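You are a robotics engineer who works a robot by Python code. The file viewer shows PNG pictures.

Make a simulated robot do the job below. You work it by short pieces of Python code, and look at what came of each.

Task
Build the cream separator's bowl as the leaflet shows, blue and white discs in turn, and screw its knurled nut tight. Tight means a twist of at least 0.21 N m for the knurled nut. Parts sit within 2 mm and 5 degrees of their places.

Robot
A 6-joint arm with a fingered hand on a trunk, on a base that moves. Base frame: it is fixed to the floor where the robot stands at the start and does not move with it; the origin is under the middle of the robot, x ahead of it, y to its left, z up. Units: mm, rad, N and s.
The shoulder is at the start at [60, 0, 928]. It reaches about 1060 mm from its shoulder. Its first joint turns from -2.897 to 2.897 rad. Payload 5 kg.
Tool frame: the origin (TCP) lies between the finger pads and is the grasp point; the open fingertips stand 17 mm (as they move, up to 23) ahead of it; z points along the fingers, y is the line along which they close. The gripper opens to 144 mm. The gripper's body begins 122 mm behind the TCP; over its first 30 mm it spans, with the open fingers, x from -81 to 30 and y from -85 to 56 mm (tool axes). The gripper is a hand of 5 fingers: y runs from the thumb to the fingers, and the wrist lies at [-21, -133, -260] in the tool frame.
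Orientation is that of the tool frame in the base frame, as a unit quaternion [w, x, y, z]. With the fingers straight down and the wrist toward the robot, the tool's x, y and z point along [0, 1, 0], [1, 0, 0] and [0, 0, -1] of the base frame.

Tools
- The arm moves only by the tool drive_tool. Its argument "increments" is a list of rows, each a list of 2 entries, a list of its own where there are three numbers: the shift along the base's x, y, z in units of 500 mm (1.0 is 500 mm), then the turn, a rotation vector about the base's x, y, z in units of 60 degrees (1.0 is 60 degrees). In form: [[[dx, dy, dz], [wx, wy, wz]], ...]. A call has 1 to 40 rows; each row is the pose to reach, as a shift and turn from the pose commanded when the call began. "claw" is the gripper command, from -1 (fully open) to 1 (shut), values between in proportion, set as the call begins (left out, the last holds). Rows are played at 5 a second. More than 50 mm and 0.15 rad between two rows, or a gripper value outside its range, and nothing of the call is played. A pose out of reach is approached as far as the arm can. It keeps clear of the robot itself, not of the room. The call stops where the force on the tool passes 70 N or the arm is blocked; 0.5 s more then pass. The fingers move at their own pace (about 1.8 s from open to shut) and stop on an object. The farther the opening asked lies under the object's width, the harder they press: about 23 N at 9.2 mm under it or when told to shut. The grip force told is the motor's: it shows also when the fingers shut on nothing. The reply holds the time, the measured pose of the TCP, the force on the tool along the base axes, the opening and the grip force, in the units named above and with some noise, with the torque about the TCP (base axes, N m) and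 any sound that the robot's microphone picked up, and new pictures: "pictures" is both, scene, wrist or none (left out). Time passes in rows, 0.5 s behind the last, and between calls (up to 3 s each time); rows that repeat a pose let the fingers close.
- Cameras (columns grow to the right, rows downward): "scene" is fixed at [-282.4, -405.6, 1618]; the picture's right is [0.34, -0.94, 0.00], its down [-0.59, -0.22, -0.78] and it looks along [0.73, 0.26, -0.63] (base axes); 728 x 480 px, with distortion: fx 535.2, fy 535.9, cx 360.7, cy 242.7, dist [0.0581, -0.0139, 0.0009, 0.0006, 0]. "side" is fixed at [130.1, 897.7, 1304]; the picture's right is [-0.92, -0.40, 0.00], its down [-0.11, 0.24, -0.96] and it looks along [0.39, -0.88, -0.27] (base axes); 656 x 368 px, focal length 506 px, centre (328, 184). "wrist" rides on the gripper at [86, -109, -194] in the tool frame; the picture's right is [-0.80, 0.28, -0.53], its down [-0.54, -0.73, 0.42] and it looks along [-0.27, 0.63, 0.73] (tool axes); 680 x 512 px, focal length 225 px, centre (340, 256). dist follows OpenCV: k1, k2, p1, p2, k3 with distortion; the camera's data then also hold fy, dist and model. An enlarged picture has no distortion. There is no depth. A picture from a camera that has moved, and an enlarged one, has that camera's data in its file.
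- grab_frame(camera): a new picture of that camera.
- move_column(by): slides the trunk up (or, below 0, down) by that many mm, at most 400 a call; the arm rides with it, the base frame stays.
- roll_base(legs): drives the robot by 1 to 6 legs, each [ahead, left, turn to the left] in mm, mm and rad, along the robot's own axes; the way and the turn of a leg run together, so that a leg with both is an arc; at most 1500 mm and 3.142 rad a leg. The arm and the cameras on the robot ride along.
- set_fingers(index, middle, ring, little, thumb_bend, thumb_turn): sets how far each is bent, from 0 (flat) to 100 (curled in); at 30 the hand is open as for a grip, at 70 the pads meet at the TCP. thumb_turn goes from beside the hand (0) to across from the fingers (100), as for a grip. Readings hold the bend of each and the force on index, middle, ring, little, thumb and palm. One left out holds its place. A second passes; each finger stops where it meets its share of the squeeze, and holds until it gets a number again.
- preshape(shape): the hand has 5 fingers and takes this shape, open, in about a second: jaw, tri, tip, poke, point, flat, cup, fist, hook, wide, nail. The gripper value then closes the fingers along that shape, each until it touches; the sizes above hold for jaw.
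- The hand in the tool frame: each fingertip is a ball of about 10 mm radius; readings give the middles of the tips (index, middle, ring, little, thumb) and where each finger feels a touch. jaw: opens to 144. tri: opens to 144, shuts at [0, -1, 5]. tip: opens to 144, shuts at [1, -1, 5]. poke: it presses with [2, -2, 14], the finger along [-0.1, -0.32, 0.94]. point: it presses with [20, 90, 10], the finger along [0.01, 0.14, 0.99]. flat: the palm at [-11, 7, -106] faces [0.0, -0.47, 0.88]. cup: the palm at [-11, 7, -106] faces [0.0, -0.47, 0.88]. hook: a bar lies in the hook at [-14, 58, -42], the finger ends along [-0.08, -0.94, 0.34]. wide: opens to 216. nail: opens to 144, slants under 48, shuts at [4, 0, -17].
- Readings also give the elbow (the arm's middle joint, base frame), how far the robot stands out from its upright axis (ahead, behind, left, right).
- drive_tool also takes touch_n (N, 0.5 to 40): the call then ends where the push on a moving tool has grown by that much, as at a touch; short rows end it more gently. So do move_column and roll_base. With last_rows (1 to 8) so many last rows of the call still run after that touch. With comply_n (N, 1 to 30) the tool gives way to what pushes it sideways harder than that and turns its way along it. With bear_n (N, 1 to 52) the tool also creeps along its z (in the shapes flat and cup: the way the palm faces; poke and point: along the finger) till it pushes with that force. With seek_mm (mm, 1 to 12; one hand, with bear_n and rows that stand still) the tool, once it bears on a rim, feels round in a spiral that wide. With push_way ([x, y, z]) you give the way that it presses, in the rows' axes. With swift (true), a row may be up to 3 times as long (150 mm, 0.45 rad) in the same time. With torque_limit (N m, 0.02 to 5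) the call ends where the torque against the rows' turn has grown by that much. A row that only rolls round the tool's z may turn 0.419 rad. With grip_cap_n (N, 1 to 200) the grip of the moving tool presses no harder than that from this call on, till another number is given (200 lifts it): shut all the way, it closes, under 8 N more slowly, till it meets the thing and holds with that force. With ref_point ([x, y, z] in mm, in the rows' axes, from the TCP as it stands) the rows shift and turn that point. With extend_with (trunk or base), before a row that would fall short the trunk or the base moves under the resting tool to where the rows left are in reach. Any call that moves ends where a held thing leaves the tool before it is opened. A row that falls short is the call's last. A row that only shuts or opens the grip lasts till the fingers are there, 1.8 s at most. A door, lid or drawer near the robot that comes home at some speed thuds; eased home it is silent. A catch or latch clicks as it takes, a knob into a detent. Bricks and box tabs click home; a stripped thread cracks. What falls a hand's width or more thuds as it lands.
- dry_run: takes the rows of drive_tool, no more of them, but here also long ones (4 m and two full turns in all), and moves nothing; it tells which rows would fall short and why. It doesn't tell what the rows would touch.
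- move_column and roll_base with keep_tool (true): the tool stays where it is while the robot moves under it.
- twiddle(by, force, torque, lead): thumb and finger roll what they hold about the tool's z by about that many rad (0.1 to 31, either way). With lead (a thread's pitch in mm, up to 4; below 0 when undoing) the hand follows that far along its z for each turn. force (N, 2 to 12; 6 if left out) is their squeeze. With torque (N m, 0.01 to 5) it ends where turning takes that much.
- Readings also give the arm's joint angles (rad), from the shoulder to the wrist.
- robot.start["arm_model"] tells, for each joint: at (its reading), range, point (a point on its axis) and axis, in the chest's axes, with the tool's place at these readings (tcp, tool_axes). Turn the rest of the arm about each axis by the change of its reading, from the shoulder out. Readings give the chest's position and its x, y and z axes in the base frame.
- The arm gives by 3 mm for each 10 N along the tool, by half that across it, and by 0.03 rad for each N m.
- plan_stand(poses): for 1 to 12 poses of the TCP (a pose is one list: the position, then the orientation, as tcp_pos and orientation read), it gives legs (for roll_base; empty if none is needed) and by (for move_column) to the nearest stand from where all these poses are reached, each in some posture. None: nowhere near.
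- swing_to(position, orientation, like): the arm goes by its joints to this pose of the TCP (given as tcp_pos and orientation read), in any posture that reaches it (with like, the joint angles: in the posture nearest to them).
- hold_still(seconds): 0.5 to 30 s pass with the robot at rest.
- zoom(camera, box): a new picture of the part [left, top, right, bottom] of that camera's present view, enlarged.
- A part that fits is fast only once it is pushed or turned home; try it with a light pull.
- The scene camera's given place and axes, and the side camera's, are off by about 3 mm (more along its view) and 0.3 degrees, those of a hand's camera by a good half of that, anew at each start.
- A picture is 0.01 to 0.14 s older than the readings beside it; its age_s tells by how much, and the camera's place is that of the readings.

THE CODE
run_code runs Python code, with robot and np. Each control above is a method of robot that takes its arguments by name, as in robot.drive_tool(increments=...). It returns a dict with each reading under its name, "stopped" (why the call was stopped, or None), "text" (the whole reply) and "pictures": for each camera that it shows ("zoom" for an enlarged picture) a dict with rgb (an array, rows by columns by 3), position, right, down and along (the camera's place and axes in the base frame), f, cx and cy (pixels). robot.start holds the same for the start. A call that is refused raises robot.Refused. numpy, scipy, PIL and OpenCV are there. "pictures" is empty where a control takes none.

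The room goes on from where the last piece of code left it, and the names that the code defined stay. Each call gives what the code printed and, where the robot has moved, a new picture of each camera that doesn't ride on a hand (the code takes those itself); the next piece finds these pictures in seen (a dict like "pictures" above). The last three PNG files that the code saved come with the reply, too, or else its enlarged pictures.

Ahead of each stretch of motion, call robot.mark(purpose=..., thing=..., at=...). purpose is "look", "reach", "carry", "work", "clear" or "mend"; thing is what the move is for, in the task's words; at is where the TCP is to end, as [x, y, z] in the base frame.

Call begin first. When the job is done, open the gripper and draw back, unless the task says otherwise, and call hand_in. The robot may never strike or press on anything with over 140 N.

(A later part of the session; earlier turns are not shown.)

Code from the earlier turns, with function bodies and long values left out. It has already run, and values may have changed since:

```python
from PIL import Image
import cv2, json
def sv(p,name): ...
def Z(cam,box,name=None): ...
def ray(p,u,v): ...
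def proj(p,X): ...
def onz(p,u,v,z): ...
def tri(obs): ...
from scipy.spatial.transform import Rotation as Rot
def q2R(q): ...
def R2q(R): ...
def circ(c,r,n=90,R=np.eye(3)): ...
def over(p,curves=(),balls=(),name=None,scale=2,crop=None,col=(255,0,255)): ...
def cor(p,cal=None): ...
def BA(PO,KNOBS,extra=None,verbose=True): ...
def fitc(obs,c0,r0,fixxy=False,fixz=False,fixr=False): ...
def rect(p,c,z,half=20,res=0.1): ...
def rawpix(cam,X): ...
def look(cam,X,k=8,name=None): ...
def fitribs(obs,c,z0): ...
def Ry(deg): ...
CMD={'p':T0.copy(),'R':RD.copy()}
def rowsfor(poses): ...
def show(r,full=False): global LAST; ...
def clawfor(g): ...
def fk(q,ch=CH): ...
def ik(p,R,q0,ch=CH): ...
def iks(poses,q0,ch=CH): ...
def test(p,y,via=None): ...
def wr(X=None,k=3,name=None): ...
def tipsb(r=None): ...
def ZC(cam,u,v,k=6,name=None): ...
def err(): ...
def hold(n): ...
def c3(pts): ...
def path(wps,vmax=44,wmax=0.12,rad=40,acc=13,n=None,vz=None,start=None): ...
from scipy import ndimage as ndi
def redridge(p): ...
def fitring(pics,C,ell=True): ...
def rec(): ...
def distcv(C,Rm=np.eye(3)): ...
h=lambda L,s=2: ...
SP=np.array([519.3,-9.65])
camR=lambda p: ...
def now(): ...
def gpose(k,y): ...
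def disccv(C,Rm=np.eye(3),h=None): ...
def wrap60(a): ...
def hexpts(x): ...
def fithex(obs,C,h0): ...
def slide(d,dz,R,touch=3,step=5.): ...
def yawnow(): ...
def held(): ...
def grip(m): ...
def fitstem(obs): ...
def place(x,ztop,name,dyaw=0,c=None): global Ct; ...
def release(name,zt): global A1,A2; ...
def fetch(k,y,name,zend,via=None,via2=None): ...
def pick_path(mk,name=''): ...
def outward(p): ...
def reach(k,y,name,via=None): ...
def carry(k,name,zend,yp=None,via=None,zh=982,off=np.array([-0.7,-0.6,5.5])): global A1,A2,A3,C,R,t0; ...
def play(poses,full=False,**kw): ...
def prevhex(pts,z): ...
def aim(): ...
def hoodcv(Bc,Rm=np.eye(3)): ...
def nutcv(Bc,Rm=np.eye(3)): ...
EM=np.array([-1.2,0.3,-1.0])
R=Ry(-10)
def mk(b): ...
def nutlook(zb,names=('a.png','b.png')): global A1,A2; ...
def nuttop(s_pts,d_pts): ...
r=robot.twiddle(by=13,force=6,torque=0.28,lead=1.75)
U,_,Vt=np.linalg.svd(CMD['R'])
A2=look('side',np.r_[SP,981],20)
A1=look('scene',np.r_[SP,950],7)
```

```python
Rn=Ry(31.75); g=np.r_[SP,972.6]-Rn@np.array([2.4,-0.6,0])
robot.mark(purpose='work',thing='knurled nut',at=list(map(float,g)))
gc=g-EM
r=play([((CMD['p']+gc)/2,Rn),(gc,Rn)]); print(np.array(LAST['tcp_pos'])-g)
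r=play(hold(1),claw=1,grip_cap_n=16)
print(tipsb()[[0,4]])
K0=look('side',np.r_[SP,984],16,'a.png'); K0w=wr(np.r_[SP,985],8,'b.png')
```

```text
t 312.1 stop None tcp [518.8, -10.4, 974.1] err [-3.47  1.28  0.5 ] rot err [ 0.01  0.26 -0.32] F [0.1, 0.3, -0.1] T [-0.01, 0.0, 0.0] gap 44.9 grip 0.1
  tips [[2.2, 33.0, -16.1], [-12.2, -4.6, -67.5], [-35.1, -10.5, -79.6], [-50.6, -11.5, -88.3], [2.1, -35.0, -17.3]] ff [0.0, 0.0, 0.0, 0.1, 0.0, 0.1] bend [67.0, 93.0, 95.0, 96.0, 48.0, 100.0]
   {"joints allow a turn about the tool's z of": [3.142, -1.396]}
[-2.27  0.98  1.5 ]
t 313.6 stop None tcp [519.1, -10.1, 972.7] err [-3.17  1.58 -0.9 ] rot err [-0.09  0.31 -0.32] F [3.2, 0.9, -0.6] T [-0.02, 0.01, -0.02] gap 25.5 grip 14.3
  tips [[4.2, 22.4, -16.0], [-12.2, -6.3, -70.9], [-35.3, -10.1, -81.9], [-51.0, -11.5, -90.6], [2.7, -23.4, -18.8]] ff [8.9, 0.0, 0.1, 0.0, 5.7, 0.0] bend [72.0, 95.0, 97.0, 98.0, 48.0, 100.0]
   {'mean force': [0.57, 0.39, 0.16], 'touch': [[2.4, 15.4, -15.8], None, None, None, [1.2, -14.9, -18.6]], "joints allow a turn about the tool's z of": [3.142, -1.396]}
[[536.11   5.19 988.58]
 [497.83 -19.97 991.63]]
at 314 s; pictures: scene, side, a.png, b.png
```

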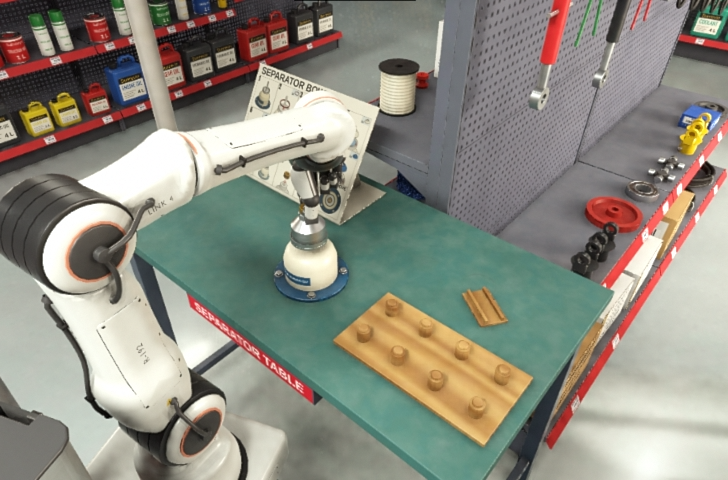

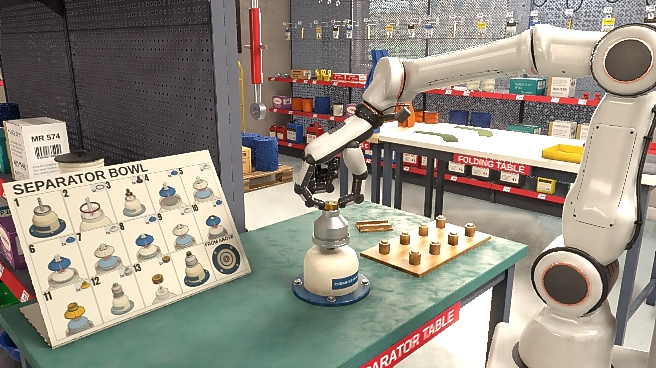

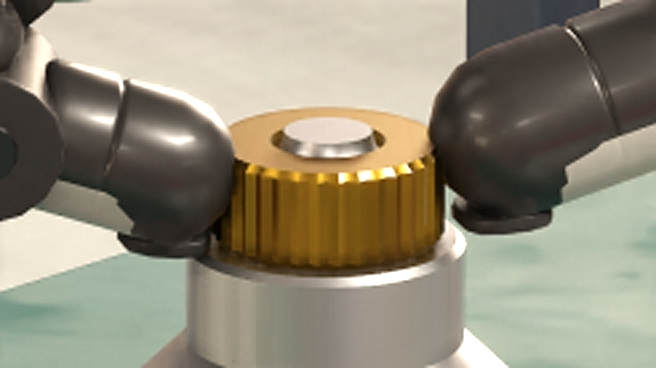

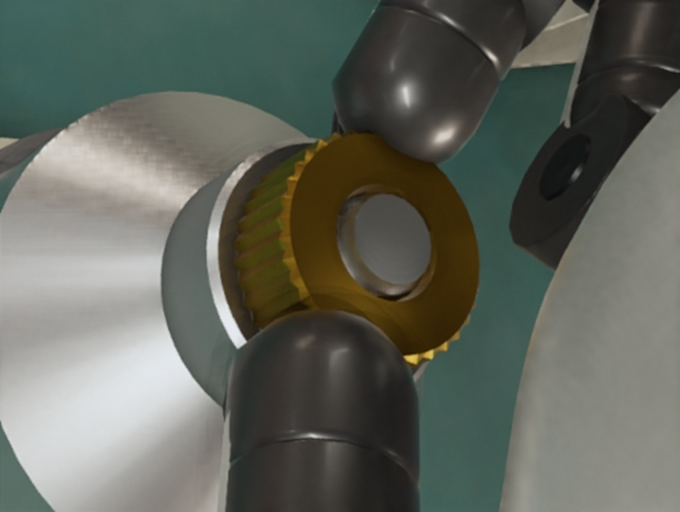

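```python
EM=err().copy(); ax=np.r_[SP,0]-EM*[1,1,0]; p0=CMD['p'].copy(); sh=np.array([1.5,-1.0,-0.6])
ps=[]
for i in range(1,21):
    Q=Rot.from_rotvec([0,0,-0.03*i]).as_matrix(); p=p0+sh*min(i/2,1)
    ps.append((ax+Q@(p-ax),Q@Rn))
r=robot.drive_tool(increments=rowsfor(ps),torque_limit=0.28); print(r['text']); LAST=r
def axtorque(r):
    F=np.array(r.get('mean force',r['contact_force'])); a=np.array(r['tcp_pos'])[:2]-SP
    return r['torque'][2]+(a[0]*F[1]-a[1]*F[0])/1000
Rm=q2R(r['orientation']); print('yaw',np.degrees(np.arctan2(Rm[1,1],Rm[0,1])),'torque about nut axis',axtorque(r))
K1=look('side',np.r_[SP,984],16,'a.png'); K1w=wr(np.r_[SP,985],8,'b.png')
```

```text
time: 320.4
tcp_pos: [519.5, -12.5, 972.9]
orientation: [-0.002, 0.685, 0.729, 0.001]
contact_force: [2.7, -0.3, 1.3]
torque: [0.04, 0.03, 0.22]
finger_gap: 23.2
grip_force: 16.4
shape: nail
bend: [72.0, 100.0, 100.0, 100.0, 48.0, 100.0]
finger forces: [16.1, 0.1, 0.0, 0.1, 13.6, 0.0]
fingertips: [[3.5, 20.9, -16.1], [-12.0, -3.8, -83.6], [-35.0, -6.3, -92.4], [-52.4, -7.9, -100.2], [3.0, -22.8, -18.2]]
touch: [[2.7, 14.3, -15.3], -, -, -, [3.9, -15.6, -17.9]]
joint angles: [0.133, -0.335, 0.0, 2.1, -0.051, 0.873, -0.515]
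elbow: [-17.5, 11.3, 1275.4]
joints allow a turn about the tool's z of: [2.793, -1.92]
trunk travel left (down, up): [-337.0, 253.0]
robot x, y, heading: [-1.1, -0.5, 0.0]
stands out: [600.0, 319.0, 319.0, 319.0]
chest position: [0.1, -0.8, 927.8]
chest axes: [[1.0, -0.0001, -0.0005], [0.0001, 1.0, -0.0003], [0.0005, 0.0003, 1.0]]
stopped in row 18: the torque grew by the amount asked; the commanded pose is now the measured one
yaw 3.5647980458506945 torque about nut axis 0.22763499999999998
at 320 s; pictures: scene, side, a.png, b.png
```

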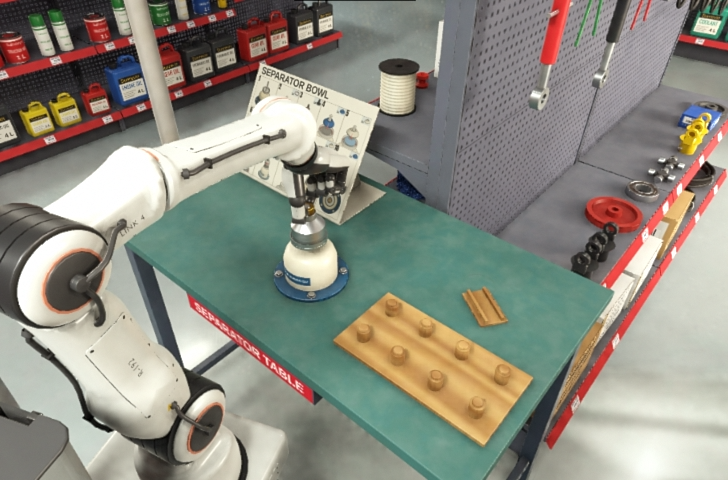

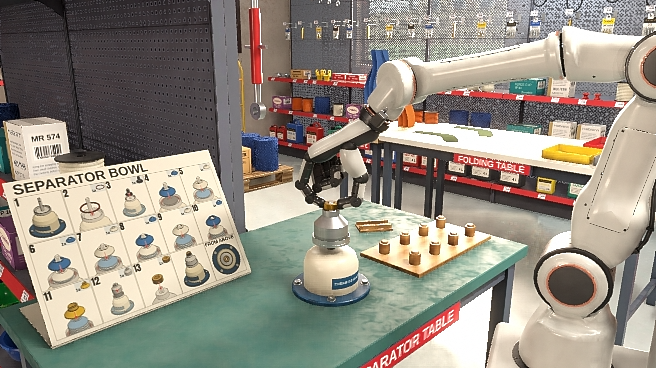

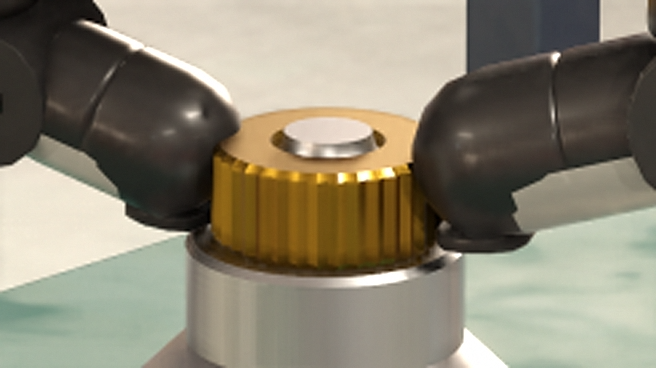

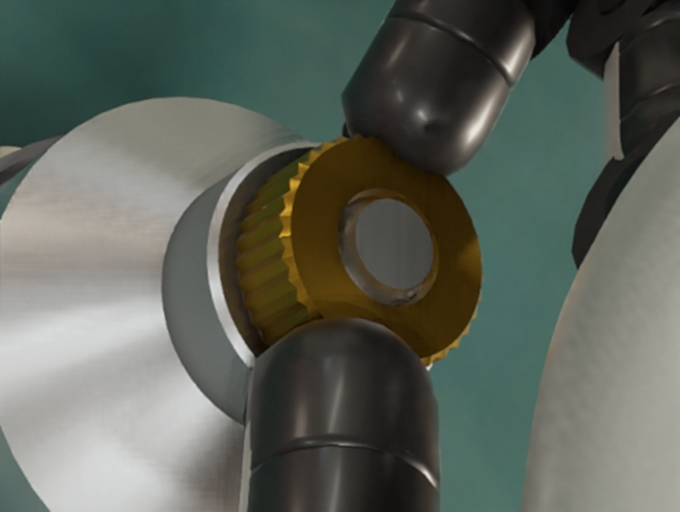

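```python
def unwrap(p,a0=60,a1=165,z0=981,z1=988):
    q=cor(p); th=np.radians(np.arange(a0,a1,0.25)); zz=np.arange(z1,z0,-0.25)
    X=np.stack(np.broadcast_arrays(519.2+14.9*np.cos(th)[None,:],-9.62+14.9*np.sin(th)[None,:],zz[:,None]),-1)
    uv=(proj(q,X.reshape(-1,3))-.5).reshape(len(zz),len(th),2).astype(np.float32)
    return th,cv2.remap(p['rgb'],uv[...,0],uv[...,1],cv2.INTER_CUBIC)
def phase(p,n=None):
    th,im=unwrap(p); s=im[...,:2].astype(float).mean((0,2)); s=(s-ndi.gaussian_filter1d(s,24))*np.hanning(len(s))
    ns=np.arange(20,60); A=np.array([(s*np.exp(-1j*k*th)).sum() for k in ns]); k=n or ns[np.argmax(abs(A))]
    return k,round(-np.degrees(np.angle(A[k-20]))/k,2),round(abs(A[k-20]))
print(phase(K0),phase(K1))
NT=phase(K1)[0]
CMD['p']=np.array(LAST['tcp_pos']); U,_,Vt=np.linalg.svd(q2R(LAST['orientation'])); CMD['R']=U@Vt; EM=np.zeros(3)
KS=[K0,K1]; ax=np.r_[SP,0]
for i in range(4):
    ps=[]
    for a in(0.02,0.04):
        Q=Rot.from_rotvec([0,0,-a]).as_matrix(); ps.append((ax+Q@(CMD['p']-ax),Q@CMD['R']))
    r=play(ps); K=look('side',np.r_[SP,984],16); KS.append(K); T=axtorque(r)
    print('   torque',round(T,3),'phase',phase(K,NT))
    if T>=0.30: break
Image.fromarray(cv2.resize(np.vstack([np.vstack([unwrap(k,z0=983,z1=991)[1],np.zeros((2,420,3),np.uint8)]) for k in KS]),None,fx=3,fy=3,interpolation=cv2.INTER_CUBIC)).save('a.png')
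sv(K,'b.png')
```

```text
(np.int64(39), np.float64(-1.64), 517) (np.int64(37), np.float64(-1.16), 806)
t 321.1 stop None tcp [519.4, -12.1, 973.2] err [0.01 0.41 0.3 ] rot err [-0.    0.17  0.51] F [0.3, -2.7, 0.3] T [0.07, -0.02, 0.32] gap 23.1 grip 15.6
  tips [[3.5, 20.9, -16.1], [-12.0, -3.8, -83.6], [-35.0, -6.3, -92.4], [-52.4, -7.9, -100.2], [2.7, -22.8, -17.4]] ff [14.8, 0.0, 0.0, 0.1, 15.7, 0.1] bend [72.0, 100.0, 100.0, 100.0, 48.0, 100.0]
   {'touch': [[3.4, 13.9, -15.0], None, None, None, [4.0, -15.4, -17.2]], "joints allow a turn about the tool's z of": [2.618, -1.92]}
   torque 0.32 phase (np.int64(37), np.float64(-1.22), 968)
at 321 s; pictures: scene, side, a.png, b.png
```

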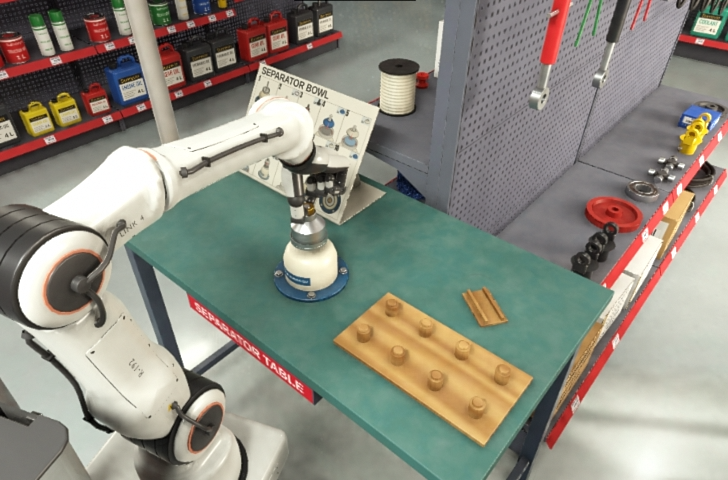

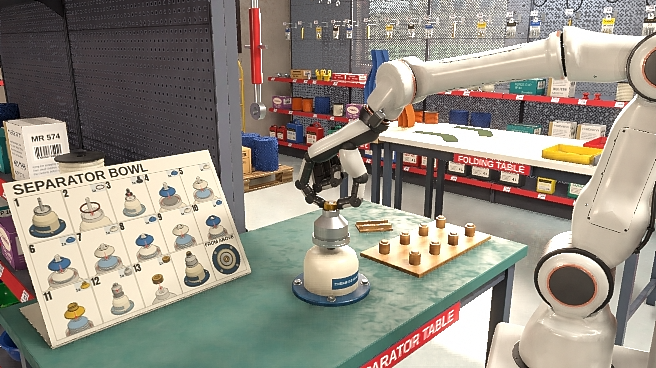

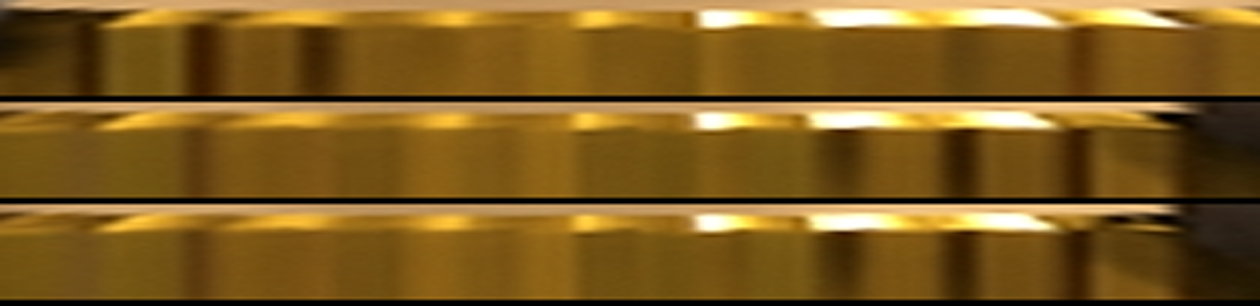

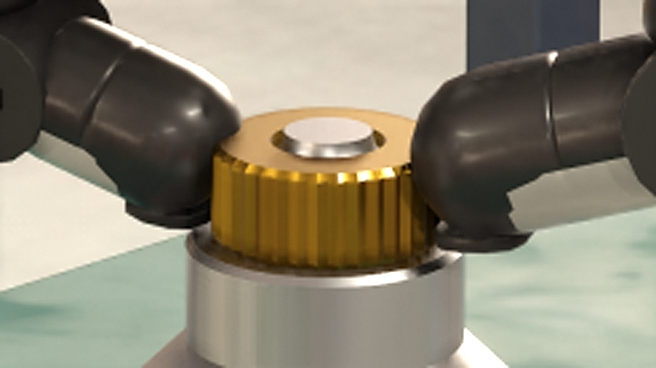

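```python
robot.mark(purpose='clear',thing='knurled nut',at=[450.,130.,1110.])
r=play(hold(1),claw=clawfor(43))
p0=CMD['p'].copy()
ps=pick_path(lambda b:path([(np.r_[p0[:2],1075],CMD['R']),([450+b,130,1110],Ry(10))],rad=[45]))
r=play(ps,claw=-1)
A1=look('scene',np.r_[SP,935],6); A2=look('side',np.r_[SP,945],6)
cv=hoodcv(np.r_[SP,915.0])[1:2]
over(cor(A1),cv,[],'a.png',1.5);over(cor(A2),cv,[],'b.png',1.5)
K=look('side',np.r_[SP,984],16,'c.png'); print(phase(K,NT))
```

```text
t 322.8 stop None tcp [521.1, -11.3, 973.6] err [1.71 1.21 0.7 ] rot err [-0.    0.17  0.02] F [0.7, -0.6, -0.1] T [0.02, -0.01, -0.01] gap 41.8 grip 0.0
  tips [[1.8, 32.1, -15.8], [-11.0, -4.9, -66.2], [-35.1, -9.6, -79.6], [-51.8, -11.3, -87.8], [2.6, -32.9, -17.8]] ff [0.1, 0.0, 0.0, 0.0, 0.0, 0.1] bend [69.0, 93.0, 95.0, 96.0, 48.0, 100.0]
   {'mean force': [0.03, -0.27, -0.12], "joints allow a turn about the tool's z of": [2.618, -1.92]}
bow 0 rows 11 min q2 -0.46 max q4 2.09
t 325.3 stop None tcp [452.3, 130.7, 1111.9] err [2.3 0.7 1.9] rot err [-0.41  0.05 -0.34] F [-0.5, 0.3, -1.1] T [-0.02, -0.02, -0.01] gap 138.8 grip 0.0
  tips [[-0.1, 80.6, 4.0], [-11.0, -4.9, -66.2], [-35.1, -9.6, -79.6], [-51.8, -11.3, -87.8], [-0.4, -83.0, 2.9]] ff [0.0, 0.1, 0.0, 0.1, 0.0, 0.1] bend [30.0, 93.0, 95.0, 96.0, 33.0, 97.0]
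   {"joints allow a turn about the tool's z of": [1.745, -1.92]}
(np.int64(37), np.float64(-0.23), 387)
at 325 s; pictures: scene, side, a.png, b.png, c.png
```

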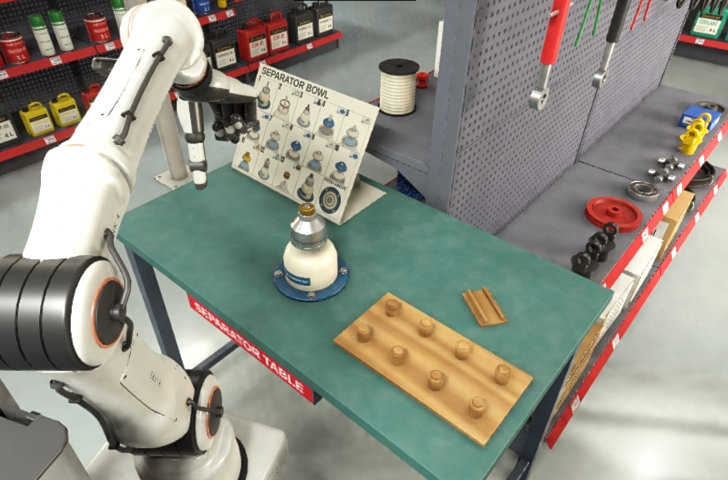

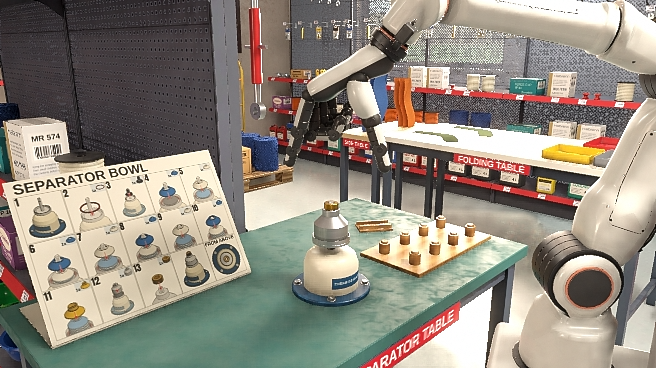

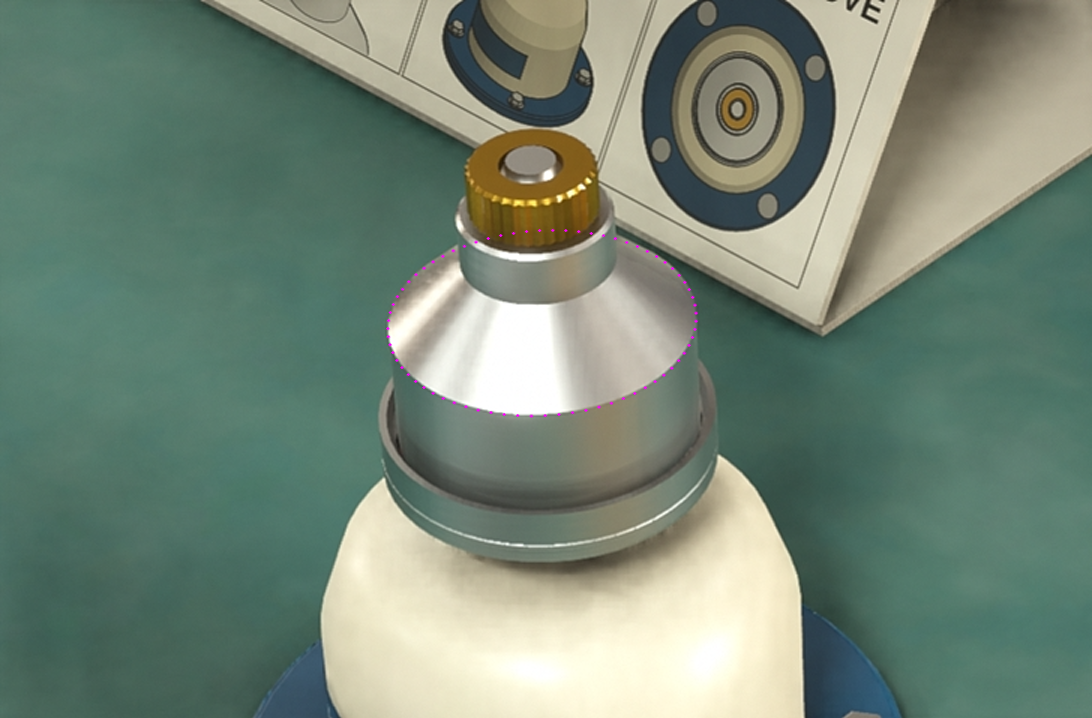

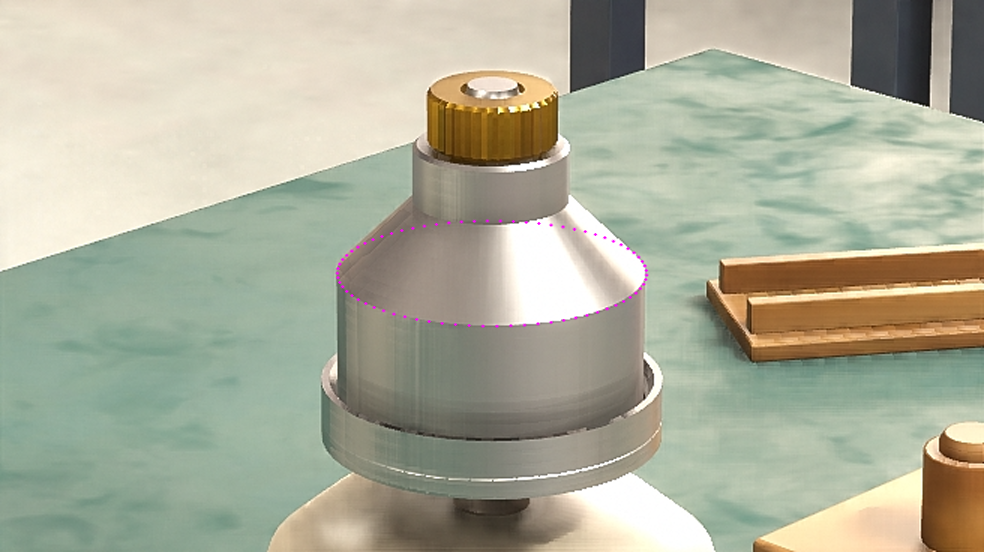

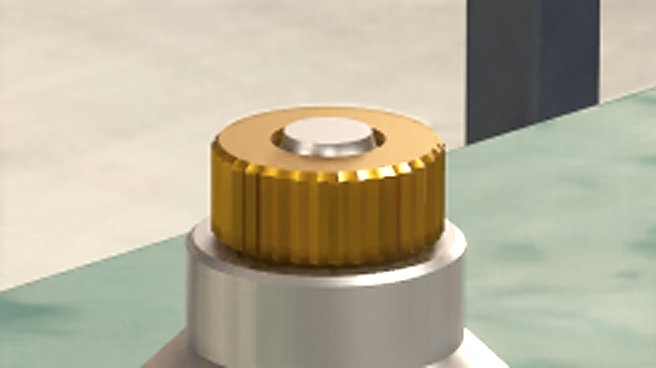

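Request:
hand_in()

```text
Handed in.
```

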